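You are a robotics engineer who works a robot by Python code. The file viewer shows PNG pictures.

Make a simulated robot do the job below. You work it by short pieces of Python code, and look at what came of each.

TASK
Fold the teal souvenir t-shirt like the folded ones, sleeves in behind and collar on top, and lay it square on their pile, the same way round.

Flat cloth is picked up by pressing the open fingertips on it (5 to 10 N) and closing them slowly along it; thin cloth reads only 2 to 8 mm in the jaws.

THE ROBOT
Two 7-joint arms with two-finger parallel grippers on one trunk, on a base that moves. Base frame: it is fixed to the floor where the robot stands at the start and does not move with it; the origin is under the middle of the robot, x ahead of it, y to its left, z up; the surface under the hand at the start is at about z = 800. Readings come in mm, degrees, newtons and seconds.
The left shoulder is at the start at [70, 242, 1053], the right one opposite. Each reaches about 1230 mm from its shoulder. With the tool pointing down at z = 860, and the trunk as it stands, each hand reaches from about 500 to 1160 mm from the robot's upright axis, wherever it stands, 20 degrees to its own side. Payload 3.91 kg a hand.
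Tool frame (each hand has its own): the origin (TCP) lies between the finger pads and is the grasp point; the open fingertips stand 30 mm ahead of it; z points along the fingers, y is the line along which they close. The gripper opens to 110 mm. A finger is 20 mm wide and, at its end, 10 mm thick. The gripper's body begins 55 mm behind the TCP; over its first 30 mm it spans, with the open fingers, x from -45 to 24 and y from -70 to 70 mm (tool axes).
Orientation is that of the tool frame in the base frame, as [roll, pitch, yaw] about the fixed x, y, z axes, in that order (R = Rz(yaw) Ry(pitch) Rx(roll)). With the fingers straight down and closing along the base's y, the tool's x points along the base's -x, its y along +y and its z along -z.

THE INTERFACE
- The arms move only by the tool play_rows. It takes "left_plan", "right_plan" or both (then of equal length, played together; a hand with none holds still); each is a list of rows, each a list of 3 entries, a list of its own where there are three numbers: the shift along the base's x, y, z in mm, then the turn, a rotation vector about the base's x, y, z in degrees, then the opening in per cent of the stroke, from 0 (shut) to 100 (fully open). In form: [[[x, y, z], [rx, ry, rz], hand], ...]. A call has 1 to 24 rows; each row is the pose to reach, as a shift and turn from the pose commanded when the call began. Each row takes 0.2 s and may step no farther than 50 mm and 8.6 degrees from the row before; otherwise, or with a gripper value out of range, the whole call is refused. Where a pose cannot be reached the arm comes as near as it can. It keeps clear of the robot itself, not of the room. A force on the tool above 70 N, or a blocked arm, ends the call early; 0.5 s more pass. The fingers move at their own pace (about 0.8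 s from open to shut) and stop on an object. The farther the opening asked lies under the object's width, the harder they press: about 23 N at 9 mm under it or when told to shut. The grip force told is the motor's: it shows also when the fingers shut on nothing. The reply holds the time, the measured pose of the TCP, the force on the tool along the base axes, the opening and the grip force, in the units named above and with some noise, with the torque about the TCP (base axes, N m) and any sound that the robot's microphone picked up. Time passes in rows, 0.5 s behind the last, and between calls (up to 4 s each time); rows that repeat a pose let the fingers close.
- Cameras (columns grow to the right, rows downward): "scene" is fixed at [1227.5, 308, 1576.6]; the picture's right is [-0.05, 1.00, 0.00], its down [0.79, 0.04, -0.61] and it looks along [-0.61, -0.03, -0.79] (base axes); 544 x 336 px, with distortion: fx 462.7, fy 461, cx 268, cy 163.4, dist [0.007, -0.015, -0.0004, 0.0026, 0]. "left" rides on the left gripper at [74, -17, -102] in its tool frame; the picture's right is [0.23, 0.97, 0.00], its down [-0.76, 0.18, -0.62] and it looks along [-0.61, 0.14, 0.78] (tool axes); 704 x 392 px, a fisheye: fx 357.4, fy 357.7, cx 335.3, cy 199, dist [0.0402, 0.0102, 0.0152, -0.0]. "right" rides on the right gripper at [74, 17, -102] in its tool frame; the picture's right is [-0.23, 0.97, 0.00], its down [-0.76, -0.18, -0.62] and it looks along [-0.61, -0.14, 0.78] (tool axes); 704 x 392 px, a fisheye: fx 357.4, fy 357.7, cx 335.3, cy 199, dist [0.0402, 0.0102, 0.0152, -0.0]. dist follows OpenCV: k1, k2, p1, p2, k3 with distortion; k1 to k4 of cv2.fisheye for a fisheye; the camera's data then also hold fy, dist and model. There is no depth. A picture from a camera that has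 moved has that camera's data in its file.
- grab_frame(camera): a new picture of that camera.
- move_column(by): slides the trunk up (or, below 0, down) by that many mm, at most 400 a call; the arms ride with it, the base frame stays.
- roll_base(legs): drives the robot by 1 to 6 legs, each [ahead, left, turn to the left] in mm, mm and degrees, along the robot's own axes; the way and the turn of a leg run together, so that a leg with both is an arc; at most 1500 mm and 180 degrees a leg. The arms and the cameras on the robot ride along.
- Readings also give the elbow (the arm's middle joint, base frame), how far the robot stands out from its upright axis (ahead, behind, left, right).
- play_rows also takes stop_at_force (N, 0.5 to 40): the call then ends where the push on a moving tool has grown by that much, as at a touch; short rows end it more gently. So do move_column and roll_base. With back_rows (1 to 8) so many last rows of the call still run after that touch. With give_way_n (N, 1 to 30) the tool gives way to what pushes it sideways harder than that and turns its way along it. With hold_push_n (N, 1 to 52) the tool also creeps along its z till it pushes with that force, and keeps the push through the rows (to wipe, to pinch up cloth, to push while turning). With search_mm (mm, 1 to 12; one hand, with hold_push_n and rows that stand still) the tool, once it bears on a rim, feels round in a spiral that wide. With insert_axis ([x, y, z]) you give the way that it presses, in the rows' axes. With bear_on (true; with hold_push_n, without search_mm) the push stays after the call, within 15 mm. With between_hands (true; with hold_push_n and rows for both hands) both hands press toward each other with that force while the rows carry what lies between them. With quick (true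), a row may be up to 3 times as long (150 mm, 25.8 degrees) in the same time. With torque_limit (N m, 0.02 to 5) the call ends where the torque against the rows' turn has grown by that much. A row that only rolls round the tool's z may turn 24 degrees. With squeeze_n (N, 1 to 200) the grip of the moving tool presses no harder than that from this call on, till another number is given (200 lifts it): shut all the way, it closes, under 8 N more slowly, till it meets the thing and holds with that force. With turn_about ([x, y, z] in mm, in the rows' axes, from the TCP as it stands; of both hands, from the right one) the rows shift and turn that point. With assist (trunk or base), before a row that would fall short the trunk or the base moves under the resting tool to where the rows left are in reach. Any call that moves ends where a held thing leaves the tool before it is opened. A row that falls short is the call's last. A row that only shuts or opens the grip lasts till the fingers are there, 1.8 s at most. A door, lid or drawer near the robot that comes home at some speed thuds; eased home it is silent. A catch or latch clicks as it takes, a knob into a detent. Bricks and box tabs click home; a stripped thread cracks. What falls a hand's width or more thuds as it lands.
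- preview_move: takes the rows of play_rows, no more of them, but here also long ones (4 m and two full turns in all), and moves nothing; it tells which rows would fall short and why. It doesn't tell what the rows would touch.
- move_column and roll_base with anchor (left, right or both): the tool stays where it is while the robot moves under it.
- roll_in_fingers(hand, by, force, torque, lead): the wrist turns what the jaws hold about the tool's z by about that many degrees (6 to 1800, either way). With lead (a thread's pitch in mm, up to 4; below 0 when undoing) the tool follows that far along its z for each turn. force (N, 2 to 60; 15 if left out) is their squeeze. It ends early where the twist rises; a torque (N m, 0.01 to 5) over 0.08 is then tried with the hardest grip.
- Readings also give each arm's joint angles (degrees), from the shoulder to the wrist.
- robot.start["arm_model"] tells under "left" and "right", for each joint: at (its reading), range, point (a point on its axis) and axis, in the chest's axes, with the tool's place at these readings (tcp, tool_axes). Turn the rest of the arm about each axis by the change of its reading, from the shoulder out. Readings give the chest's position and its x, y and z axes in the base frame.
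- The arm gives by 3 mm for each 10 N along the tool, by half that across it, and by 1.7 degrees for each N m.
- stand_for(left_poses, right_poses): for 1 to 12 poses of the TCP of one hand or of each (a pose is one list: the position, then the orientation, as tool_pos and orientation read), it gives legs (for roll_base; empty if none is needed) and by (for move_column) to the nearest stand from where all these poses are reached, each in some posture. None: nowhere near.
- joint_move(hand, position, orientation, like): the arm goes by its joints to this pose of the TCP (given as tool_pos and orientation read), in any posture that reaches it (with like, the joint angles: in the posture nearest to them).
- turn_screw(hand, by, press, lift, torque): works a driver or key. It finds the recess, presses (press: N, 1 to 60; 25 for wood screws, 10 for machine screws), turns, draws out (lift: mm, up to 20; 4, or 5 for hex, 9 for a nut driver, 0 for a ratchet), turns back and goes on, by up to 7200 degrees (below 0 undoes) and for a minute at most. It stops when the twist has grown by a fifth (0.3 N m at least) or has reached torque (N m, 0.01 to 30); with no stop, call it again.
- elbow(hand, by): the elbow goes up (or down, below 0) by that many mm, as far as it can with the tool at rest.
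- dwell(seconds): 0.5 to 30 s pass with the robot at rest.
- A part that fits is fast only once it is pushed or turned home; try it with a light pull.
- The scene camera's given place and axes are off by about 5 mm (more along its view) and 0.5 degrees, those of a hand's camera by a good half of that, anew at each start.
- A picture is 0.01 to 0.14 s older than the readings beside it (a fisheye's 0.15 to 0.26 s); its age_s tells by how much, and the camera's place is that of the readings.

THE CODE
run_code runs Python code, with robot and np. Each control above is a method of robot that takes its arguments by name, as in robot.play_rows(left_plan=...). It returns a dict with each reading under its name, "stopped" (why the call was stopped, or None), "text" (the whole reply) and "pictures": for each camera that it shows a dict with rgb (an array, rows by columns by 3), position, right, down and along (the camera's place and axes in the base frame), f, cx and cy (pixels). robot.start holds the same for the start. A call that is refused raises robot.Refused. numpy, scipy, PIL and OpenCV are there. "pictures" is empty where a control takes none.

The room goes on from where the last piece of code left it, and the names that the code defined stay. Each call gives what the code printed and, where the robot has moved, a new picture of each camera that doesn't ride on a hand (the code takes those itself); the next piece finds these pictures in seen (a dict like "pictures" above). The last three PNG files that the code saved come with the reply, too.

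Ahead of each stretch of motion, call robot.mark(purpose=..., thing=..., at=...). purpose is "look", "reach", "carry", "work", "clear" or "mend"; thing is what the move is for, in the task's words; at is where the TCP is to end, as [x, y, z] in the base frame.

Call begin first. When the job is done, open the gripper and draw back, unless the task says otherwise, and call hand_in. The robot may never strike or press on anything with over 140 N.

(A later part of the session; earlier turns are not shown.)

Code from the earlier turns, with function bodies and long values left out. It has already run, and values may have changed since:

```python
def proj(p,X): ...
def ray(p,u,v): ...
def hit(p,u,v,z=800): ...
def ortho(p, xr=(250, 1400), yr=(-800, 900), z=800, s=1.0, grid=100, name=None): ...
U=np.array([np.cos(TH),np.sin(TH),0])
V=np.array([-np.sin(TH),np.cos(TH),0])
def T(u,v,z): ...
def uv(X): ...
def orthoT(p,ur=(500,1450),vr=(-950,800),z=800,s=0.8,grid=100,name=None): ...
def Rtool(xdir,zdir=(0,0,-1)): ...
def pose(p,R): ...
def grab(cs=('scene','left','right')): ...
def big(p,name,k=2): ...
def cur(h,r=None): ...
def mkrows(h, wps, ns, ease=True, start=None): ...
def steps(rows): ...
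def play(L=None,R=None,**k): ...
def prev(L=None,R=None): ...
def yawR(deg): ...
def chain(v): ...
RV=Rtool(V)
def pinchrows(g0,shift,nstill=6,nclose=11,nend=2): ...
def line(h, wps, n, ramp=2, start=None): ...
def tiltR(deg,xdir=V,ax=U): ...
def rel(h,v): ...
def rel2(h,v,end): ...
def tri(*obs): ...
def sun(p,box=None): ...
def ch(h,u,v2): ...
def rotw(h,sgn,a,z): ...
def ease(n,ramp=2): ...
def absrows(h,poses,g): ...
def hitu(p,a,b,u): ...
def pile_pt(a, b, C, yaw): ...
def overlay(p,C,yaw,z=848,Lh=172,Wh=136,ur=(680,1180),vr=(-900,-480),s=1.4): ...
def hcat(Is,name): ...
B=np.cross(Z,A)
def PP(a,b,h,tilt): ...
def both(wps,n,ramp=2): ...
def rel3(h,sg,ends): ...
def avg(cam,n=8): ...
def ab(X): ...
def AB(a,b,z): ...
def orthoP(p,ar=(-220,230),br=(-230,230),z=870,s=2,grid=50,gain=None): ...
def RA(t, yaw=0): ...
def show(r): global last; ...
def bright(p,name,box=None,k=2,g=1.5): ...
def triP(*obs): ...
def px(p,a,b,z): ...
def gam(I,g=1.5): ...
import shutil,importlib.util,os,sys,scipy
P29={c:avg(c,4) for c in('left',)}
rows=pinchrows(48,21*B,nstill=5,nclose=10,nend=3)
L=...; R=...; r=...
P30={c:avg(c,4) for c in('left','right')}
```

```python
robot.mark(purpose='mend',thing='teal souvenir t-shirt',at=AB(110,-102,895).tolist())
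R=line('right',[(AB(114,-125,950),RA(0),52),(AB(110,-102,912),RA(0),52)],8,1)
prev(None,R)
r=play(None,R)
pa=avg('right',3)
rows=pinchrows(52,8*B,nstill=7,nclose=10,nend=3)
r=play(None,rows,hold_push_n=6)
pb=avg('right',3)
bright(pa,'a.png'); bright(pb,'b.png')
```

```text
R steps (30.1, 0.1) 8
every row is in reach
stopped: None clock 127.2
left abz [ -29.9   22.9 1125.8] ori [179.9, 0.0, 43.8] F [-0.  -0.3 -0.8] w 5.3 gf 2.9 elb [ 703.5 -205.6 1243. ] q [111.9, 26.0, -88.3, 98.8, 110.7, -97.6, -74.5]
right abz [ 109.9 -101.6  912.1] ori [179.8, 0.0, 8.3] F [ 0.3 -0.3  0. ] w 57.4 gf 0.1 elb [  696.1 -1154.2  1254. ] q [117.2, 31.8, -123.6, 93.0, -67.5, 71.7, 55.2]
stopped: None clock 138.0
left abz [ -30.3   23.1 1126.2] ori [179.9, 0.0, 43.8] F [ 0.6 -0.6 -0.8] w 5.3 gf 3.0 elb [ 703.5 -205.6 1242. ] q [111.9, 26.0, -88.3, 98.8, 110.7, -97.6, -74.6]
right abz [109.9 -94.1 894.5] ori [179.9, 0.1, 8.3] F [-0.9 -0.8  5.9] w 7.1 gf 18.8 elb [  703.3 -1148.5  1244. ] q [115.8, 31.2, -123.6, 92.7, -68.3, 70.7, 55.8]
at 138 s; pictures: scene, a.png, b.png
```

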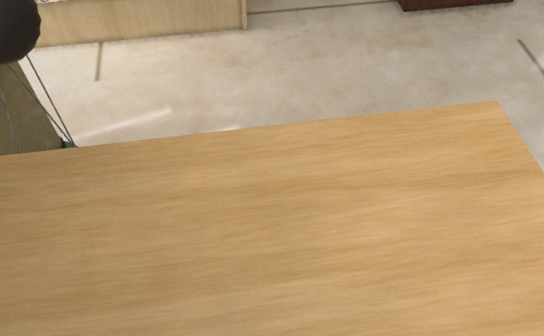

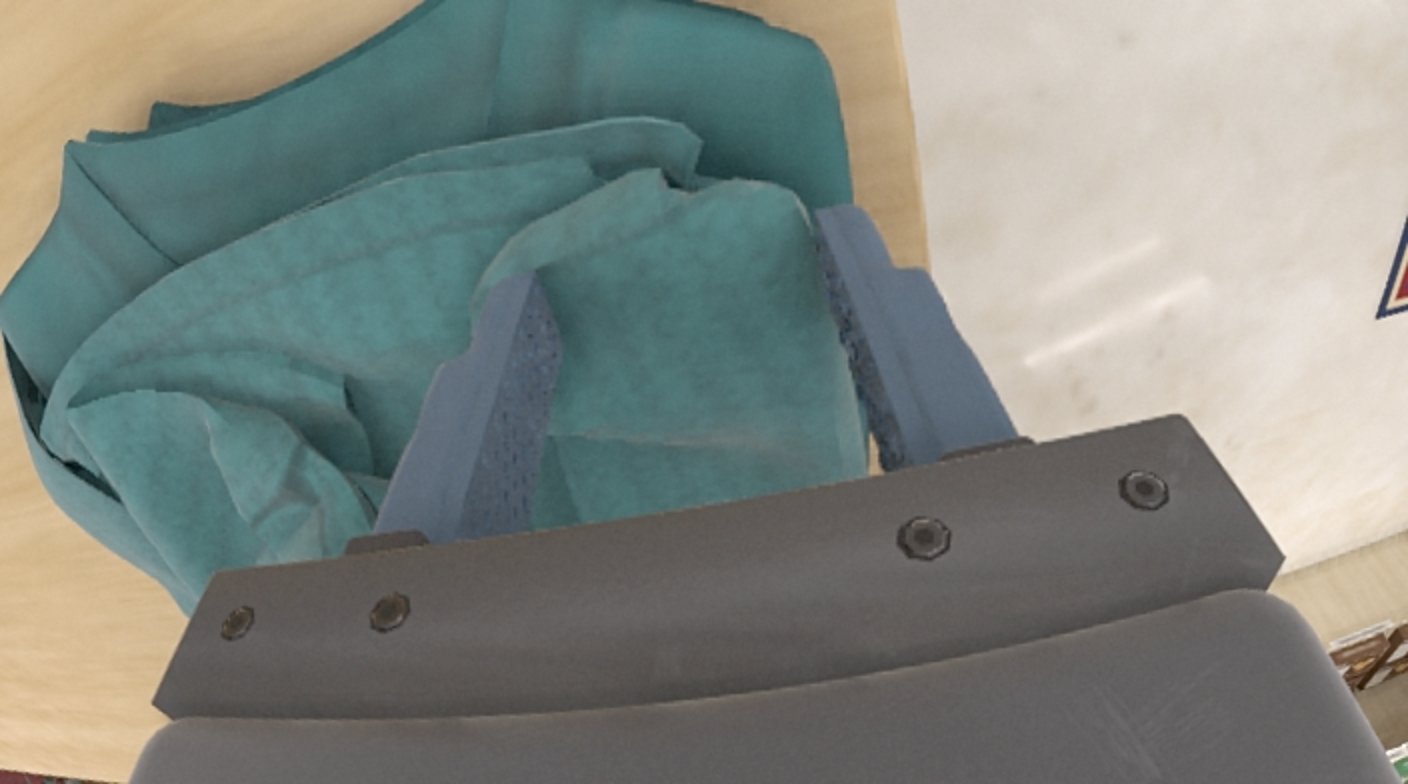

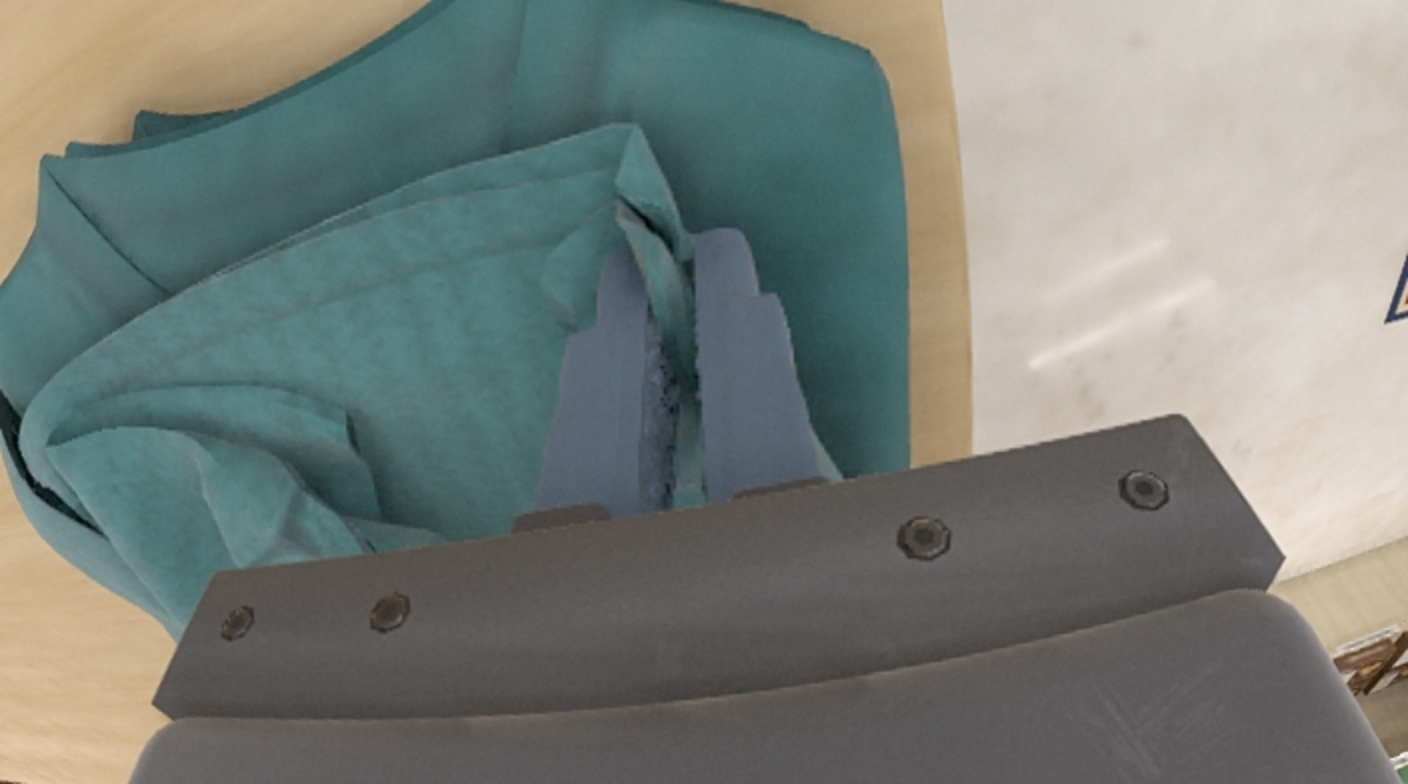

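```python
def show(r):
    print('stopped:',r['stopped'],'clock',r['clock'])
    for h in('left','right'):
        print(h,'uvz',uv(r[h+'_tool_pos']),'ori',r[h+'_orientation'],'F',uv(r[h+'_contact_force']),'w',r[h+'_gripper_width'],'gf',r[h+'_grasp_force'],'elb',uv(r[h+'_elbow']),'q',r[h+'_joint angles'])
    global last; last=r
RVm=Rtool(-V)
robot.mark(purpose='mend',thing='teal souvenir t-shirt',at=T(950,-385,1440).tolist())
L=line('left',[(T(925,-540,1165),yawR(-115),0),(T(950,-385,1185),RV,0)],18,2)
R=line('right',[(T(1005,-800,1010),RA(0,-25),0),(T(965,-860,1130),RA(0,-60),0),(T(950,-935,1185),RVm,0)],18,2)
prev(L,R)
r=play(L,R)
if not r['stopped']:
    r=robot.move_column(by=260); show(r)
P31=grab(('left','right'))
bright(P31['left'],'a.png',g=1.2); bright(P31['right'],'b.png',g=1.2)
```

```text
L steps (21.1, 4.0) 18
R steps (27.4, 5.5) 18
every row is in reach
stopped: None clock 142.2
left uvz [ 950.3 -384.3 1185.2] ori [-179.7, -0.1, 101.4] F [ 0.4 -0.8 -1.1] w 5.3 gf 2.8 elb [ 590.   -52.6 1244. ] q [118.7, 45.5, -94.6, 93.1, 110.9, -104.5, -42.0]
right uvz [ 950.3 -934.2 1182.1] ori [179.7, -0.1, -78.7] F [ 0.1 -0.  -0.5] w 6.8 gf 17.6 elb [  549.8 -1249.6  1354. ] q [139.7, 43.5, -124.8, 95.3, -56.4, 90.5, 132.6]
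stopped: None clock 146.0
left uvz [ 951.4 -384.1 1443.4] ori [-179.7, -0.1, 101.4] F [ 0.3 -0.7 -1.2] w 5.3 gf 2.2 elb [ 588.3  -51.2 1507. ] q [119.0, 45.7, -95.3, 93.5, 111.1, -104.0, -42.0]
right uvz [ 951.  -934.  1441.1] ori [179.7, -0.1, -78.7] F [ 0.1  0.1 -0.6] w 6.8 gf 18.4 elb [  548.6 -1250.4  1615. ] q [139.8, 43.6, -124.9, 95.7, -56.4, 90.3, 132.7]
at 146 s; pictures: scene, a.png, b.png
```

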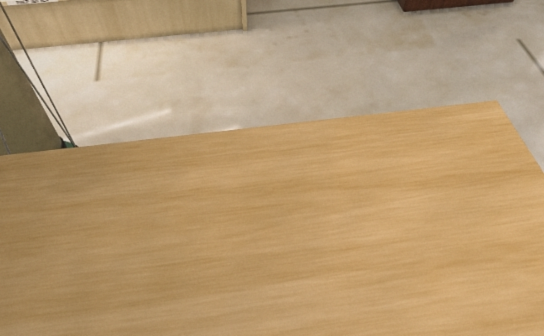

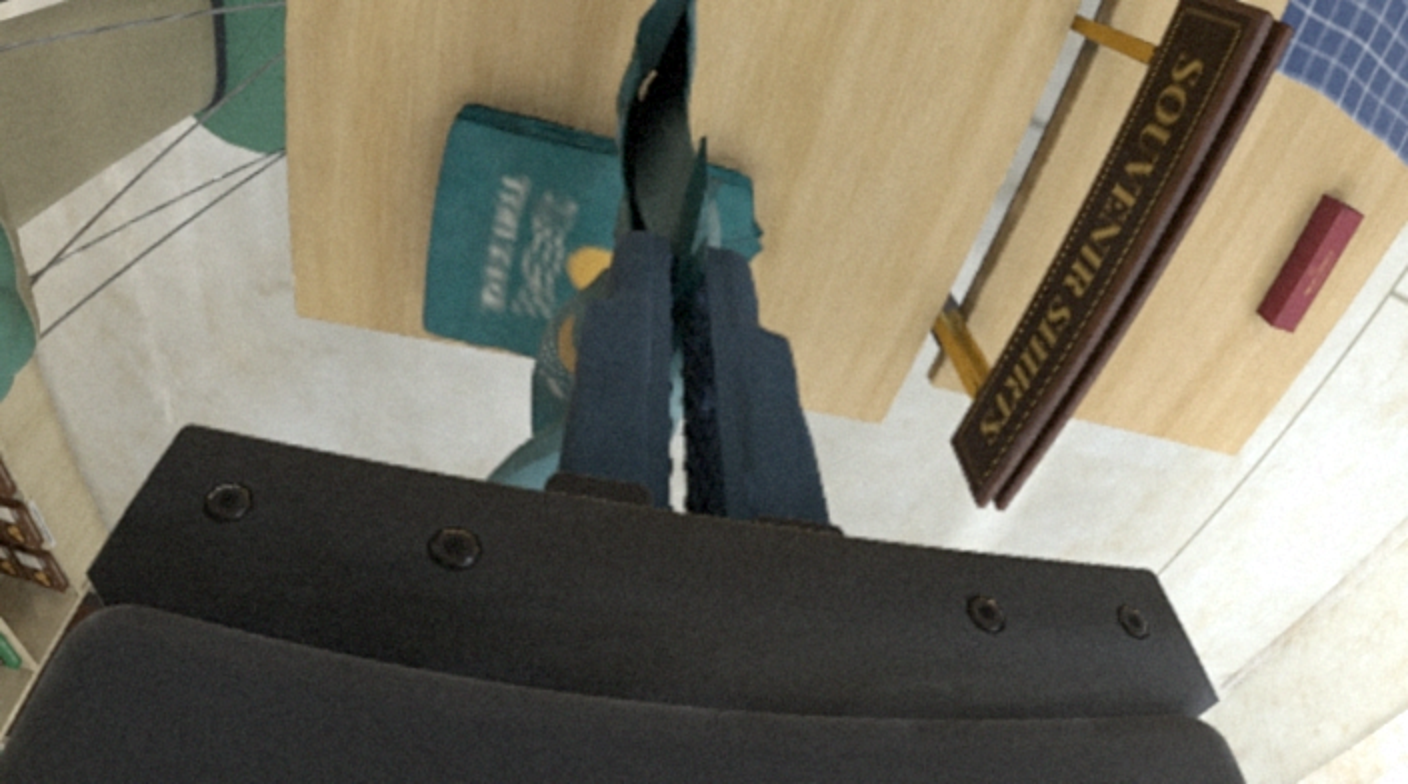

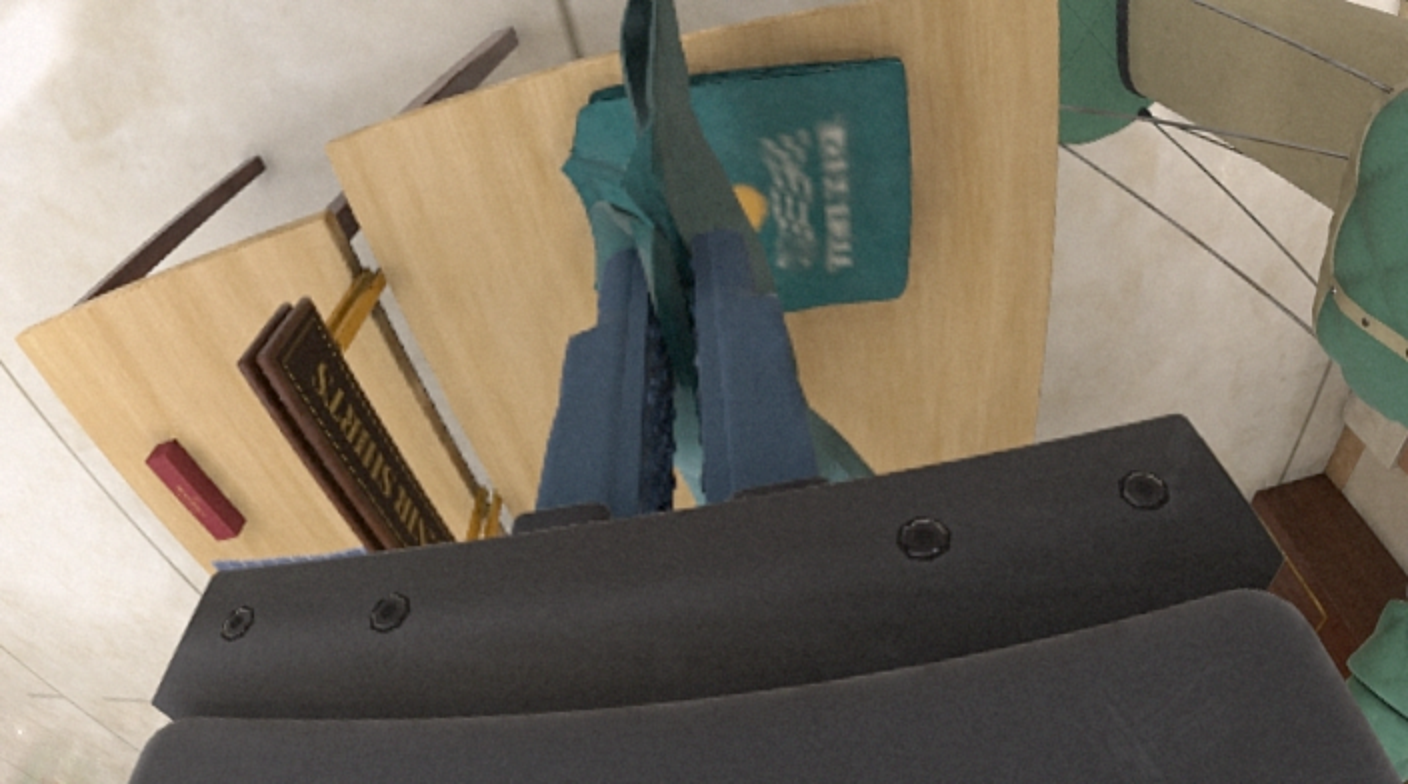

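```python
robot.mark(purpose='mend',thing='teal souvenir t-shirt',at=T(1100,460,845).tolist())
r=robot.roll_base(legs=[[56,825,-1.8]]); show(r); print(uv([*r['robot x, y, heading'][:2],0]),r['robot x, y, heading'])
P32=grab()
bright(P32['scene'],'a.png',g=1.3)
```

```text
stopped: None clock 151.8
left uvz [1009.2  436.9 1444.8] ori [-179.8, -0.2, 99.2] F [ 0.3 -1.  -0.9] w 5.3 gf 2.4 elb [ 658.8  784.  1507. ] q [119.1, 45.7, -95.2, 93.5, 111.1, -104.1, -42.0]
right uvz [ 988.3 -112.4 1441.6] ori [179.7, 0.0, -80.9] F [ 0.1 -0.1 -0.6] w 6.8 gf 17.5 elb [ 574.8 -412.5 1615. ] q [139.9, 43.6, -124.9, 95.7, -56.4, 90.3, 132.7]
[229.5 187.7   0. ] [188.7, 228.7, 10.7]
at 152 s; pictures: scene, a.png
```

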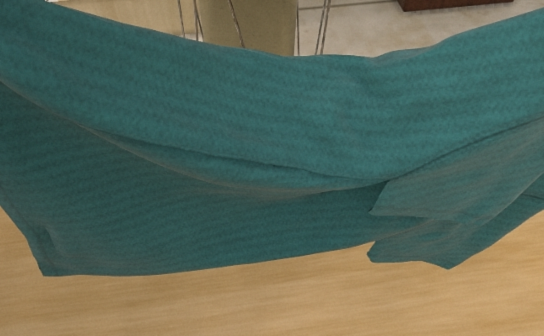

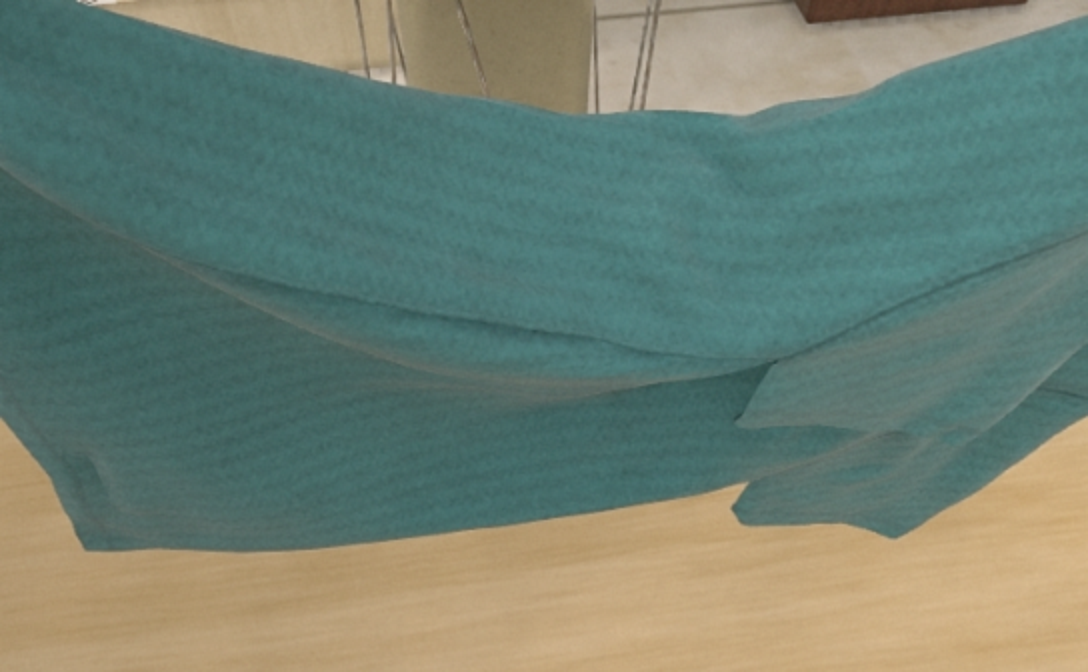

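```python
ps=P32['scene']
for k,(a,b) in {'top':(640,112),'topL':(80,2),'hemcorner':(86,550),'tip':(896,538),'cuff':(738,520),'flaptip':(905,432)}.items():
    print(k,[hitu(ps,a/2,b/2,u) for u in(980,1000,1020)])
def pr(u,z,t,sp=298,c=170,du=0): return [(T(u,c+sp,z),tiltR(t,V),0),(T(u+du,c-sp,z),tiltR(t,-V),0)]
W=[pr(690,1330,12),pr(700,1290,8),pr(900,1075,-12),pr(1100,880,-28),pr(1150,845,-30)]
prev(mkrows('left',[w[0] for w in W],[1]*len(W)),mkrows('right',[w[1] for w in W],[1]*len(W)))
```

```text
top [array([ 980. ,  148.3, 1338.6]), array([1000. ,  142.4, 1355.3]), array([1020. ,  136.4, 1372.1])]
topL [array([ 980. ,  -41.9, 1406.4]), array([1000. ,  -34.5, 1418.4]), array([1020. ,  -27.1, 1430.4])]
hemcorner [array([ 980. , -179.3, 1033. ]), array([1000. , -162.1, 1071.3]), array([1020. , -145. , 1109.6])]
tip [array([980. , 407.1, 863.8]), array([1000. ,  382.9,  914. ]), array([1020. ,  358.7,  964.2])]
cuff [array([980. , 258.8, 942.1]), array([1000. ,  245.1,  986.8]), array([1020. ,  231.3, 1031.5])]
flaptip [array([ 980. ,  355.4, 1044.3]), array([1000. ,  334.9, 1081.8]), array([1020. ,  314.3, 1119.3])]
L steps (340.6, 20.0) 5
R steps (318.9, 20.0) 5
every row is in reach
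at 153 s; pictures: scene
```

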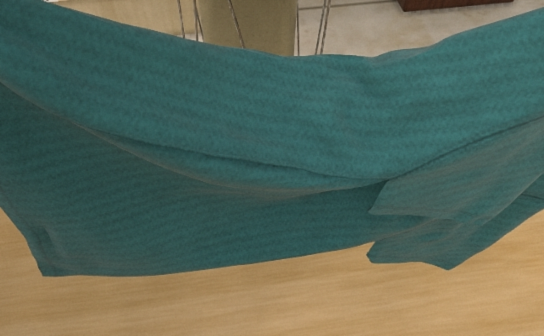

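```python
w=pr(700,1345,8,sp=291)
L=line('left',[w[0]],15,3); R=line('right',[w[1]],15,3)
prev(L,R)
r=play(L,R)
P33=grab()
bright(P33['scene'],'a.png',g=1.3)
ps=P33['scene']
```

```text
L steps (27.2, 0.7) 15
R steps (25.4, 0.7) 15
every row is in reach
stopped: None clock 156.3
left uvz [ 699.3  462.3 1345.3] ori [171.8, 0.2, 101.2] F [ 0.  -0.8 -0.9] w 5.3 gf 2.5 elb [ 490.1  920.3 1431. ] q [123.0, 70.2, -91.4, 140.0, 112.0, -97.2, -18.3]
right uvz [ 699.3 -120.2 1345.7] ori [-172.1, -0.2, -78.8] F [ 0.4  0.3 -0.6] w 6.8 gf 17.6 elb [ 425.1 -556.2 1486. ] q [146.9, 69.7, -118.4, 139.0, -66.4, 90.4, 154.6]
at 157 s; pictures: scene, a.png
```

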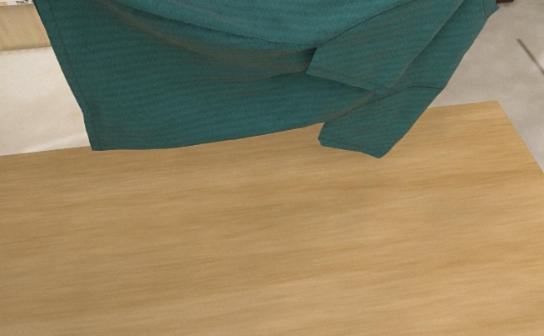

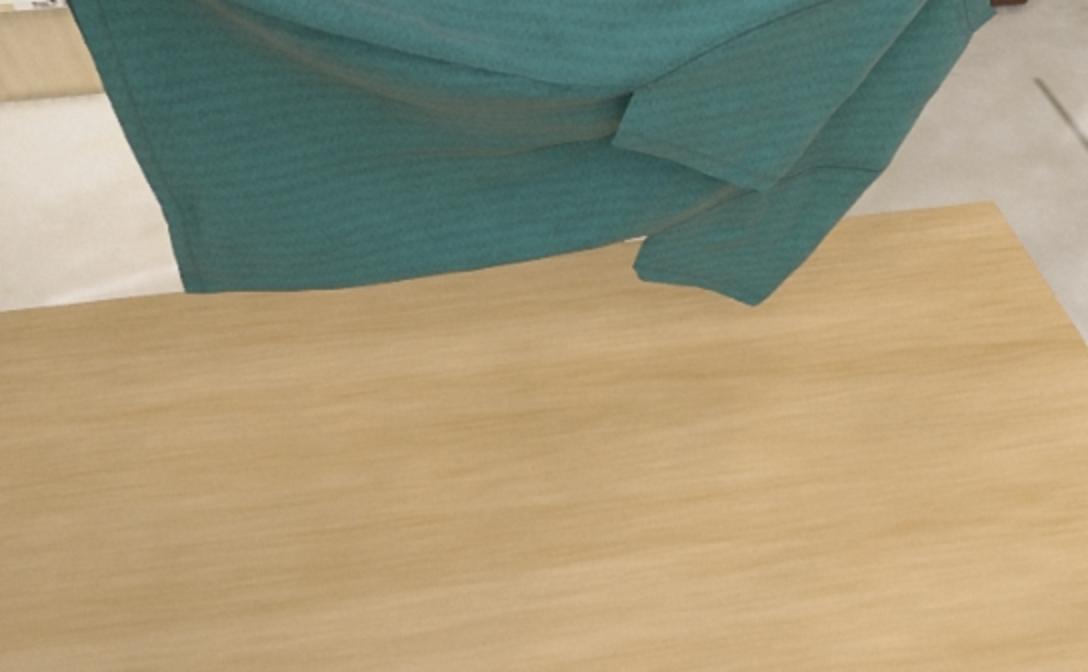

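```python
print([hitu(ps,a/2,b/2,705) for a,b in((757,305),(186,293))])
W=[pr(735,1305,4,sp=298),pr(930,1090,-12,sp=304),pr(1110,888,-26,sp=305),pr(1170,846,-30,sp=305)]
L=line('left',[w[0] for w in W],24,2); R=line('right',[w[1] for w in W],24,2)
prev(L,R)
r=play(L,R)
P34=grab()
orthoT(P34['scene'],ur=(560,1100),vr=(-300,700),z=803,s=1.3,grid=50,name='a.png')
bright(P34['left'],'b.png',g=1.2); bright(P34['right'],'c.png',g=1.2)
```

```text
[array([705. , 376.7, 841.7]), array([ 705. , -161.5,  957. ])]
L steps (31.6, 2.2) 24
R steps (31.6, 2.1) 24
every row is in reach
stopped: None clock 163.2
left uvz [1169.3  474.2  845.5] ori [-149.9, -0.3, 101.2] F [ 0.4 -0.1 -0.3] w 4.0 gf 22.3 elb [ 803.7  599.3 1209. ] q [79.4, 22.9, -108.4, 42.9, 109.7, -95.4, -71.2]
right uvz [1170.4 -133.5  845.9] ori [150.2, 0.2, -78.7] F [-0.7  0.1 -0.3] w 6.8 gf 18.2 elb [ 805.9 -223.8 1235. ] q [83.4, 20.5, -122.2, 40.6, -58.8, 91.5, 103.8]
at 163 s; pictures: scene, a.png, b.png, c.png
```

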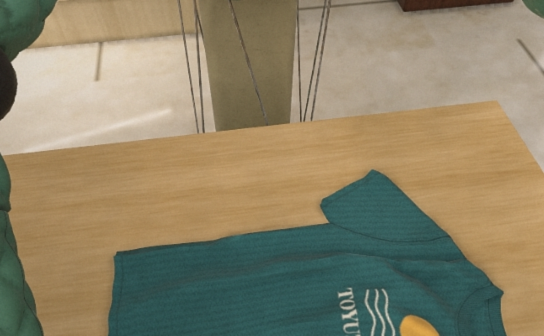

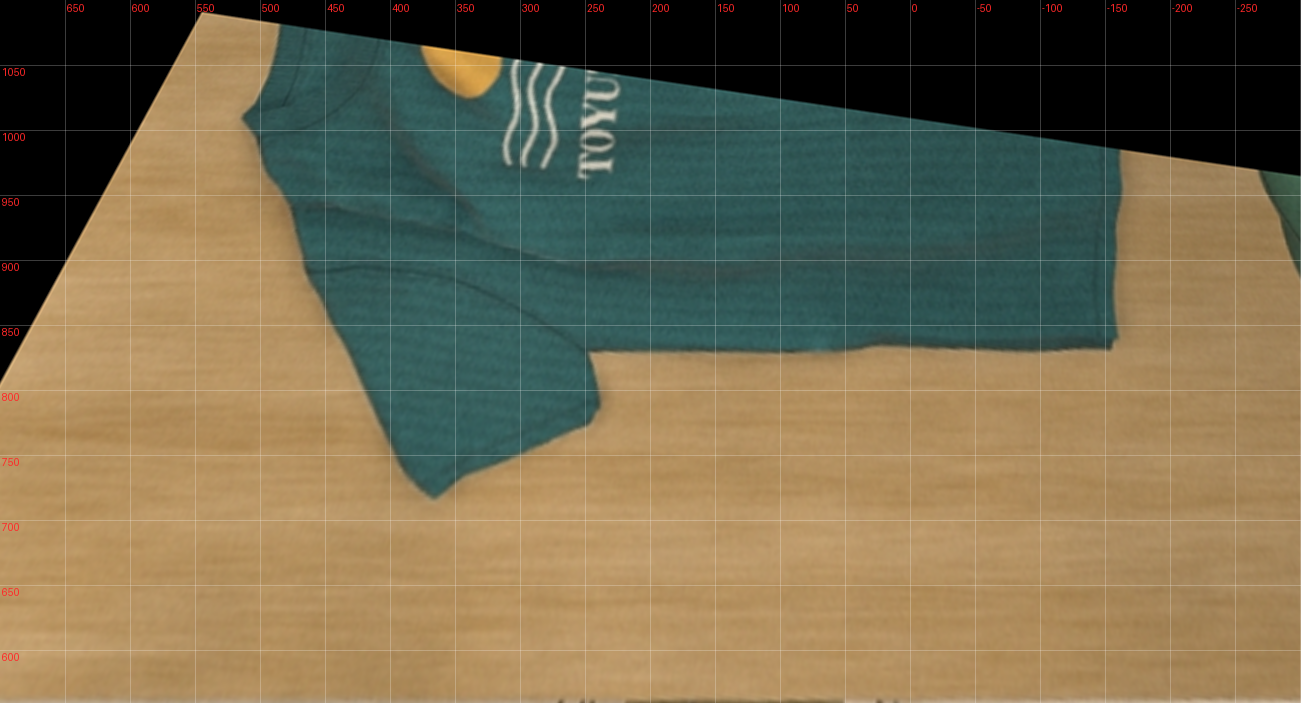

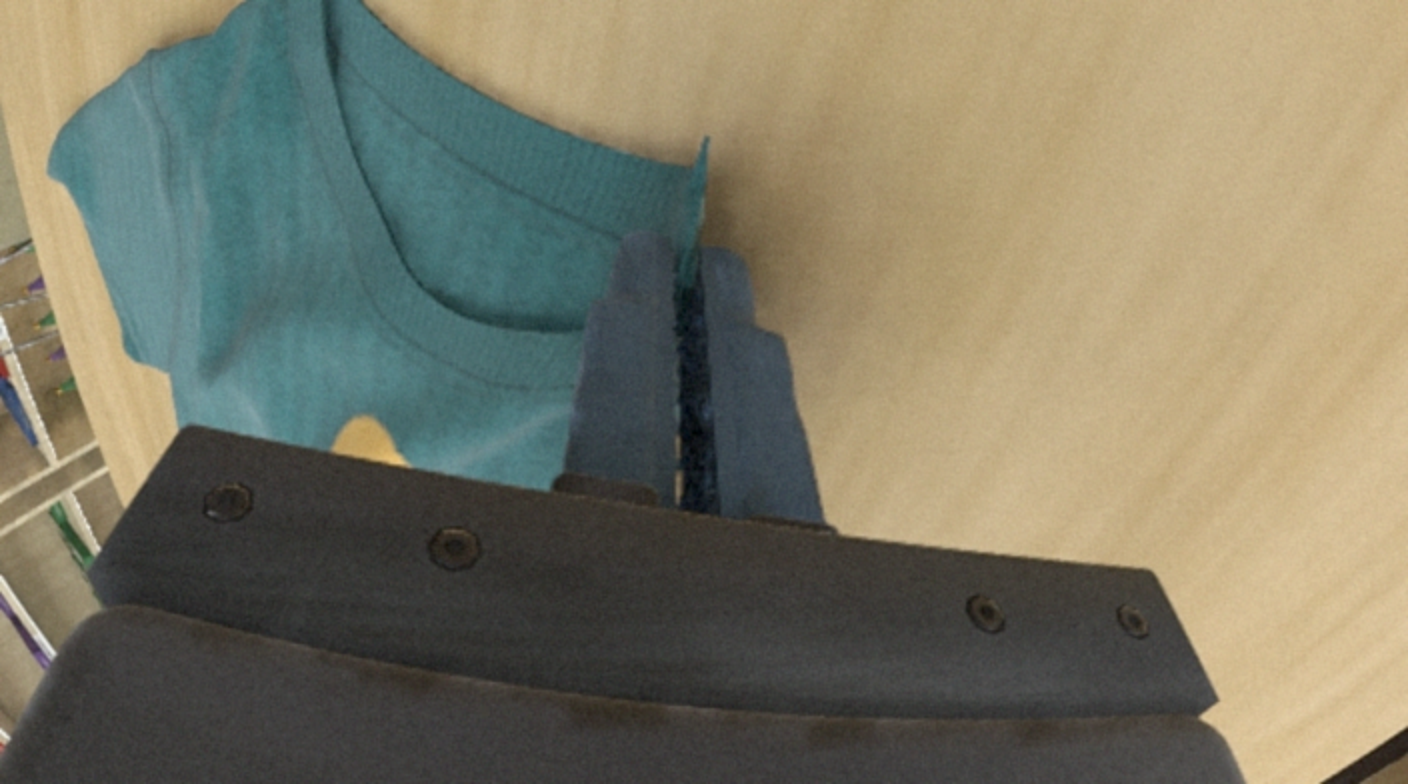

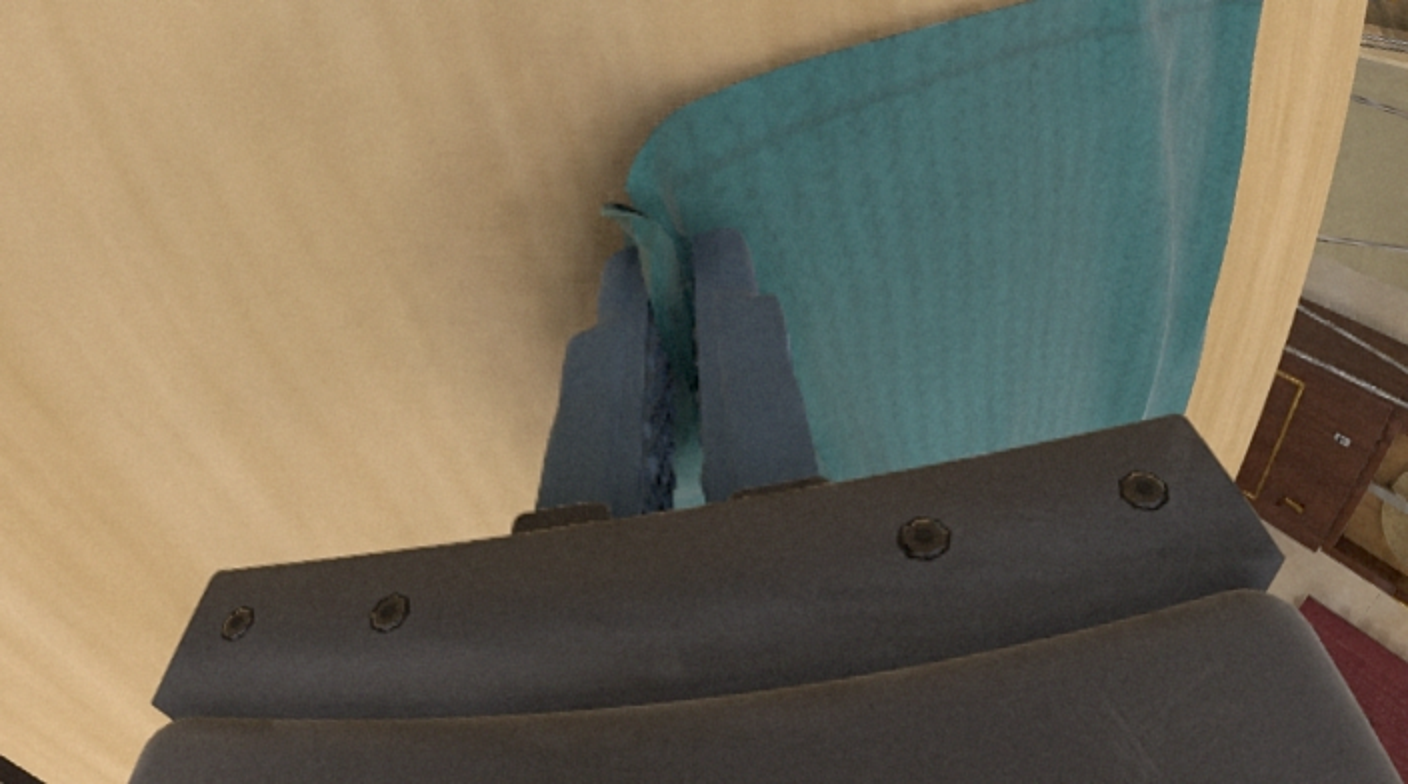

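```python
robot.mark(purpose='mend',thing='teal souvenir t-shirt',at=T(893,435,833).tolist())
def rel4(h,v,xd,u2,v2,g):
    p0,R0=cur(h)
    return mkrows(h,[(p0,R0,22),(T(1186,v,858),tiltR(-24,xd),28),(T(1192,v,900),tiltR(-14,xd),40),(T(1060,(v+v2)/2,935),tiltR(-4,xd),g),(T(u2+10,v2,885),tiltR(0,xd),g),(T(u2,v2,846),tiltR(0,xd),g)],[3,2,2,5,6,3])
L=rel4('left',474,V,893,436,56); R=rel4('right',-133,-V,872,-135,50)
prev(L,R)
r=play(L,R)
P35=grab()
hcat([gam(orthoT(P35['left'],ur=(750,1050),vr=(330,560),z=805,s=2.6,grid=50)),gam(orthoT(P35['right'],ur=(750,1050),vr=(-250,-20),z=805,s=2.6,grid=50))],'a.png')
```

```text
L steps (35.5, 5.0) 21
R steps (38.3, 5.0) 21
every row is in reach
stopped: None clock 178.1
left uvz [893.4 436.4 845.7] ori [-179.8, 0.2, 101.1] F [ 0.3 -0.7 -0.2] w 61.4 gf 0.1 elb [ 668.6  822.8 1278. ] q [87.1, 51.1, -118.1, 112.1, 75.5, -62.5, -24.6]
right uvz [ 872.1 -137.3  844.9] ori [179.7, -0.1, -79.0] F [ 0.  -0.3  0.1] w 55.5 gf 0.1 elb [ 616.6 -495.2 1288. ] q [88.9, 56.5, -120.8, 113.4, -104.8, 61.5, 150.6]
at 178 s; pictures: scene, a.png
```

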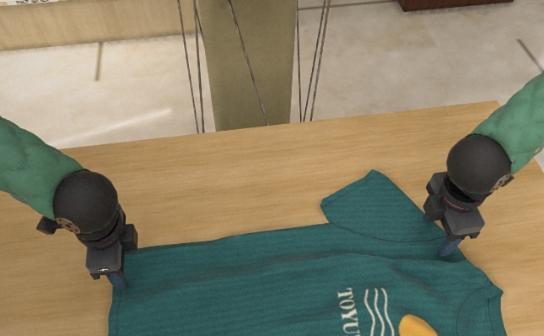

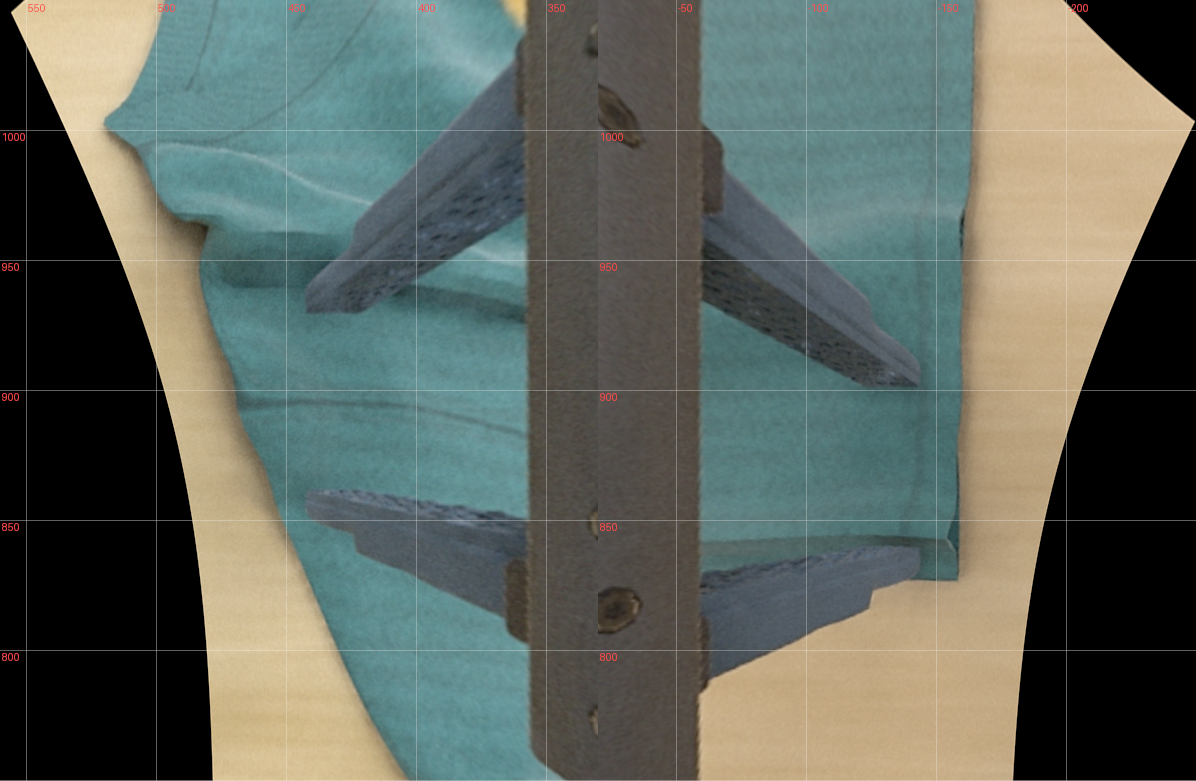

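```python
r=play(pinchrows(56,22*U,nstill=6,nclose=11,nend=3),pinchrows(50,20*U,nstill=6,nclose=11,nend=3),hold_push_n=7)
pa=grab(('left','right'))
hcat([bright(pa['left'],'t.png',box=(200,40,500,260),k=2.5),bright(pa['right'],'t.png',box=(200,40,500,260),k=2.5)],'b.png')
ok=all(2<r[h+'_gripper_width']<13 for h in('left','right'))
if ok:
    robot.mark(purpose='mend',thing='teal souvenir t-shirt',at=T(1040,440,1440).tolist())
    L=line('left',[(T(925,438,880),RV,0),(T(1040,440,1440),tiltR(10,V),0)],22,2)
    R=line('right',[(T(903,-139,880),RVm,0),(T(1040,-140,1425),tiltR(10,-V),0)],22,2)
    prev(L,R)
    r=play(L,R)
P36=grab()
bright(P36['scene'],'a.png',g=1.3)
hcat([bright(P36['left'],'t.png',k=1.3),bright(P36['right'],'t.png',k=1.3)],'c.png')
```

```text
stopped: None clock 182.5
left uvz [915.7 435.3 832.3] ori [-180.0, 0.3, 100.8] F [-1.4  1.   7.5] w 4.3 gf 23.6 elb [ 678.8  812.6 1268. ] q [85.6, 49.5, -117.1, 108.2, 76.3, -61.8, -26.9]
right uvz [ 891.1 -137.   832.9] ori [180.0, -0.3, -79.2] F [ 0.  -0.3  6.9] w 5.6 gf 2.6 elb [ 627.5 -486.1 1280. ] q [87.5, 54.9, -119.9, 110.2, -104.3, 60.8, 149.4]
L steps (31.1, 0.6) 22
R steps (30.6, 0.6) 22
every row is in reach
stopped: None clock 187.4
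left uvz [1040.1  440.3 1436.8] ori [170.2, -0.1, 101.4] F [ 0.2 -0.6 -1.5] w 4.3 gf 23.0 elb [ 652.5  788.3 1512. ] q [120.6, 46.2, -98.1, 94.5, 104.2, -95.6, -41.3]
right uvz [1041.4 -139.4 1422.9] ori [-170.0, 0.2, -78.5] F [ 0.3  0.1 -0.6] w 4.0 gf 23.1 elb [ 618.  -451.6 1503. ] q [121.3, 49.8, -100.8, 93.9, -76.2, 94.0, 132.6]
at 188 s; pictures: scene, a.png, t.png, c.png
```

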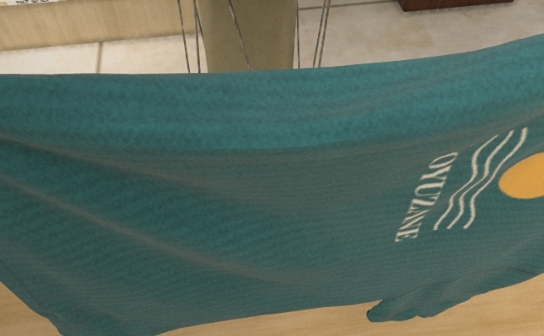

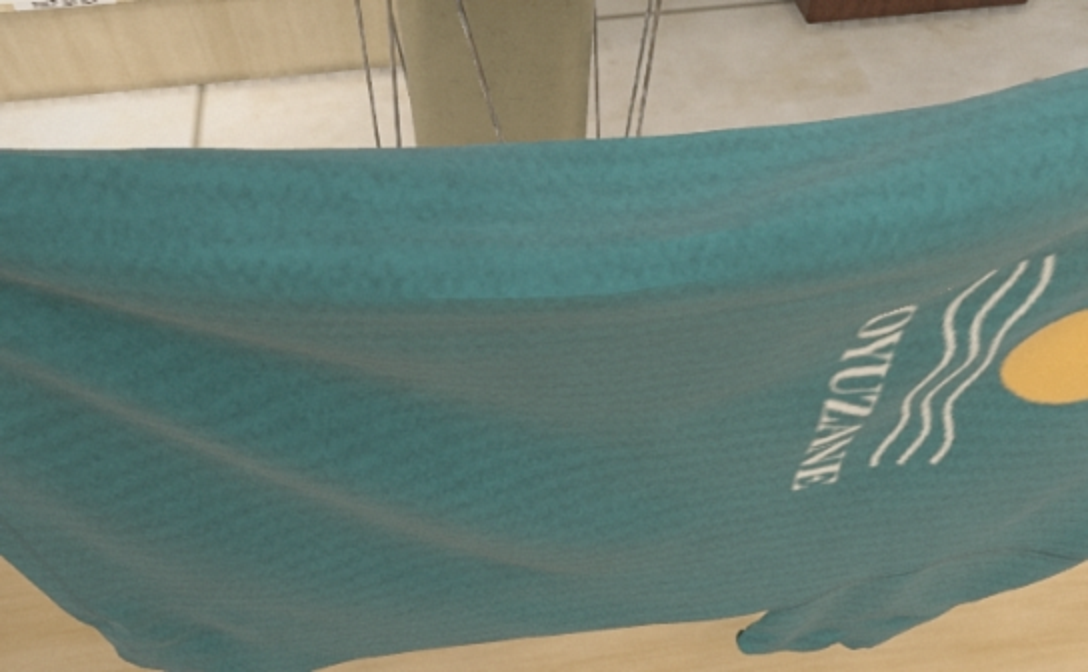

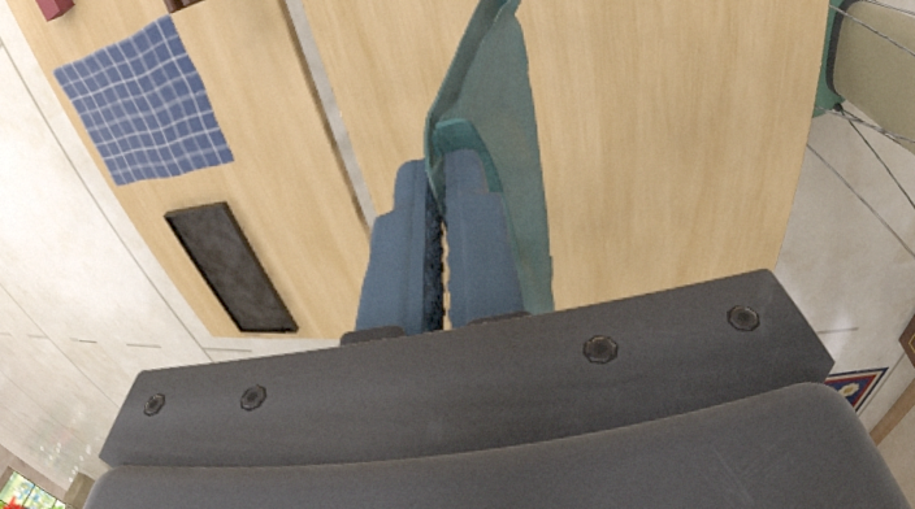

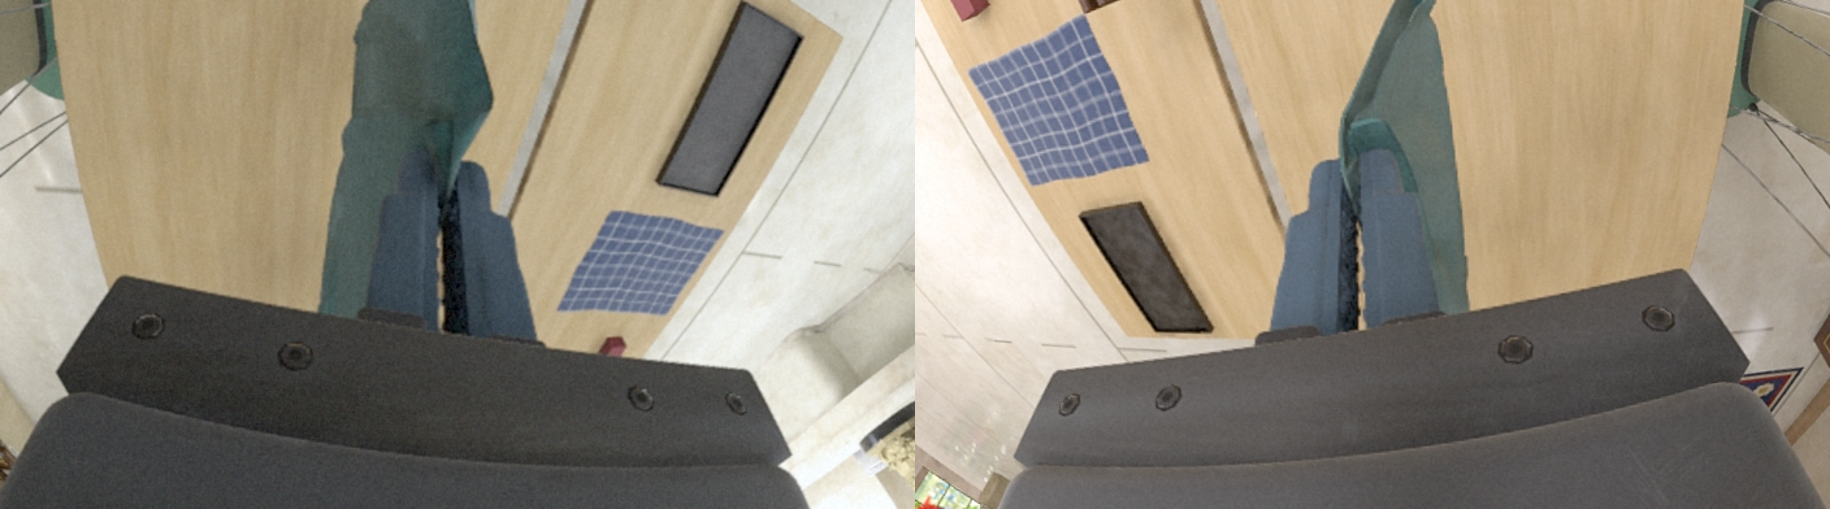

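```python
robot.mark(purpose='mend',thing='teal souvenir t-shirt',at=T(675,447,845).tolist())
def pr2(u,z,t): return pr(u,z,t,sp=297,c=150)
w=pr2(1255,1428,24)
L=line('left',[w[0]],12,3); R=line('right',[w[1]],12,3)
prev(L,R)
W=[pr2(1222,1388,24),pr2(945,1115,24),pr2(740,888,28),pr2(676,845,30)]
prev(mkrows('left',[x[0] for x in [w]+W],[1]*5),mkrows('right',[x[1] for x in [w]+W],[1]*5))
r=play(L,R)
if not r['stopped']:
    L=line('left',[x[0] for x in W],24,2); R=line('right',[x[1] for x in W],24,2)
    print(steps(L))
    r=play(L,R)
P37=grab()
orthoT(P37['scene'],ur=(560,1100),vr=(-300,700),z=803,s=1.3,grid=50,name='a.png')
bright(P37['left'],'b.png',g=1.2); bright(P37['right'],'c.png',g=1.2)
```

```text
L steps (23.9, 1.6) 12
R steps (23.8, 1.6) 12
every row is in reach
L steps (388.9, 14.2) 5
R steps (388.9, 14.0) 5
every row is in reach
stopped: None clock 190.9
left uvz [1255.2  447.5 1428. ] ori [155.8, 0.1, 101.2] F [ 0.3 -1.2 -1.3] w 4.3 gf 23.0 elb [ 736.3  691.2 1498. ] q [113.7, 33.7, -98.3, 67.0, 92.5, -81.4, -56.3]
right uvz [1254.6 -147.5 1427.5] ori [-156.2, 0.3, -78.6] F [ 0.7  0.8 -0.5] w 4.0 gf 22.9 elb [ 714.9 -348.5 1498. ] q [114.5, 35.7, -100.3, 64.9, -85.1, 80.4, 118.1]
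(37.9, 1.0)
stopped: None clock 196.7
left uvz [675.5 446.4 845.3] ori [150.4, 0.1, 101.3] F [ 0.5 -0.9 -0.5] w 4.3 gf 23.3 elb [ 538.8  903.6 1215. ] q [71.5, 65.6, -122.2, 142.3, 12.1, -71.3, 9.6]
right uvz [ 677.2 -146.8  846.8] ori [-150.6, 0.0, -79.2] F [1.  0.4 0. ] w 4.0 gf 23.3 elb [ 400.4 -577.8 1196. ] q [42.5, 76.6, -88.9, 140.8, -164.7, 65.0, 173.0]
at 197 s; pictures: scene, a.png, b.png, c.png
```

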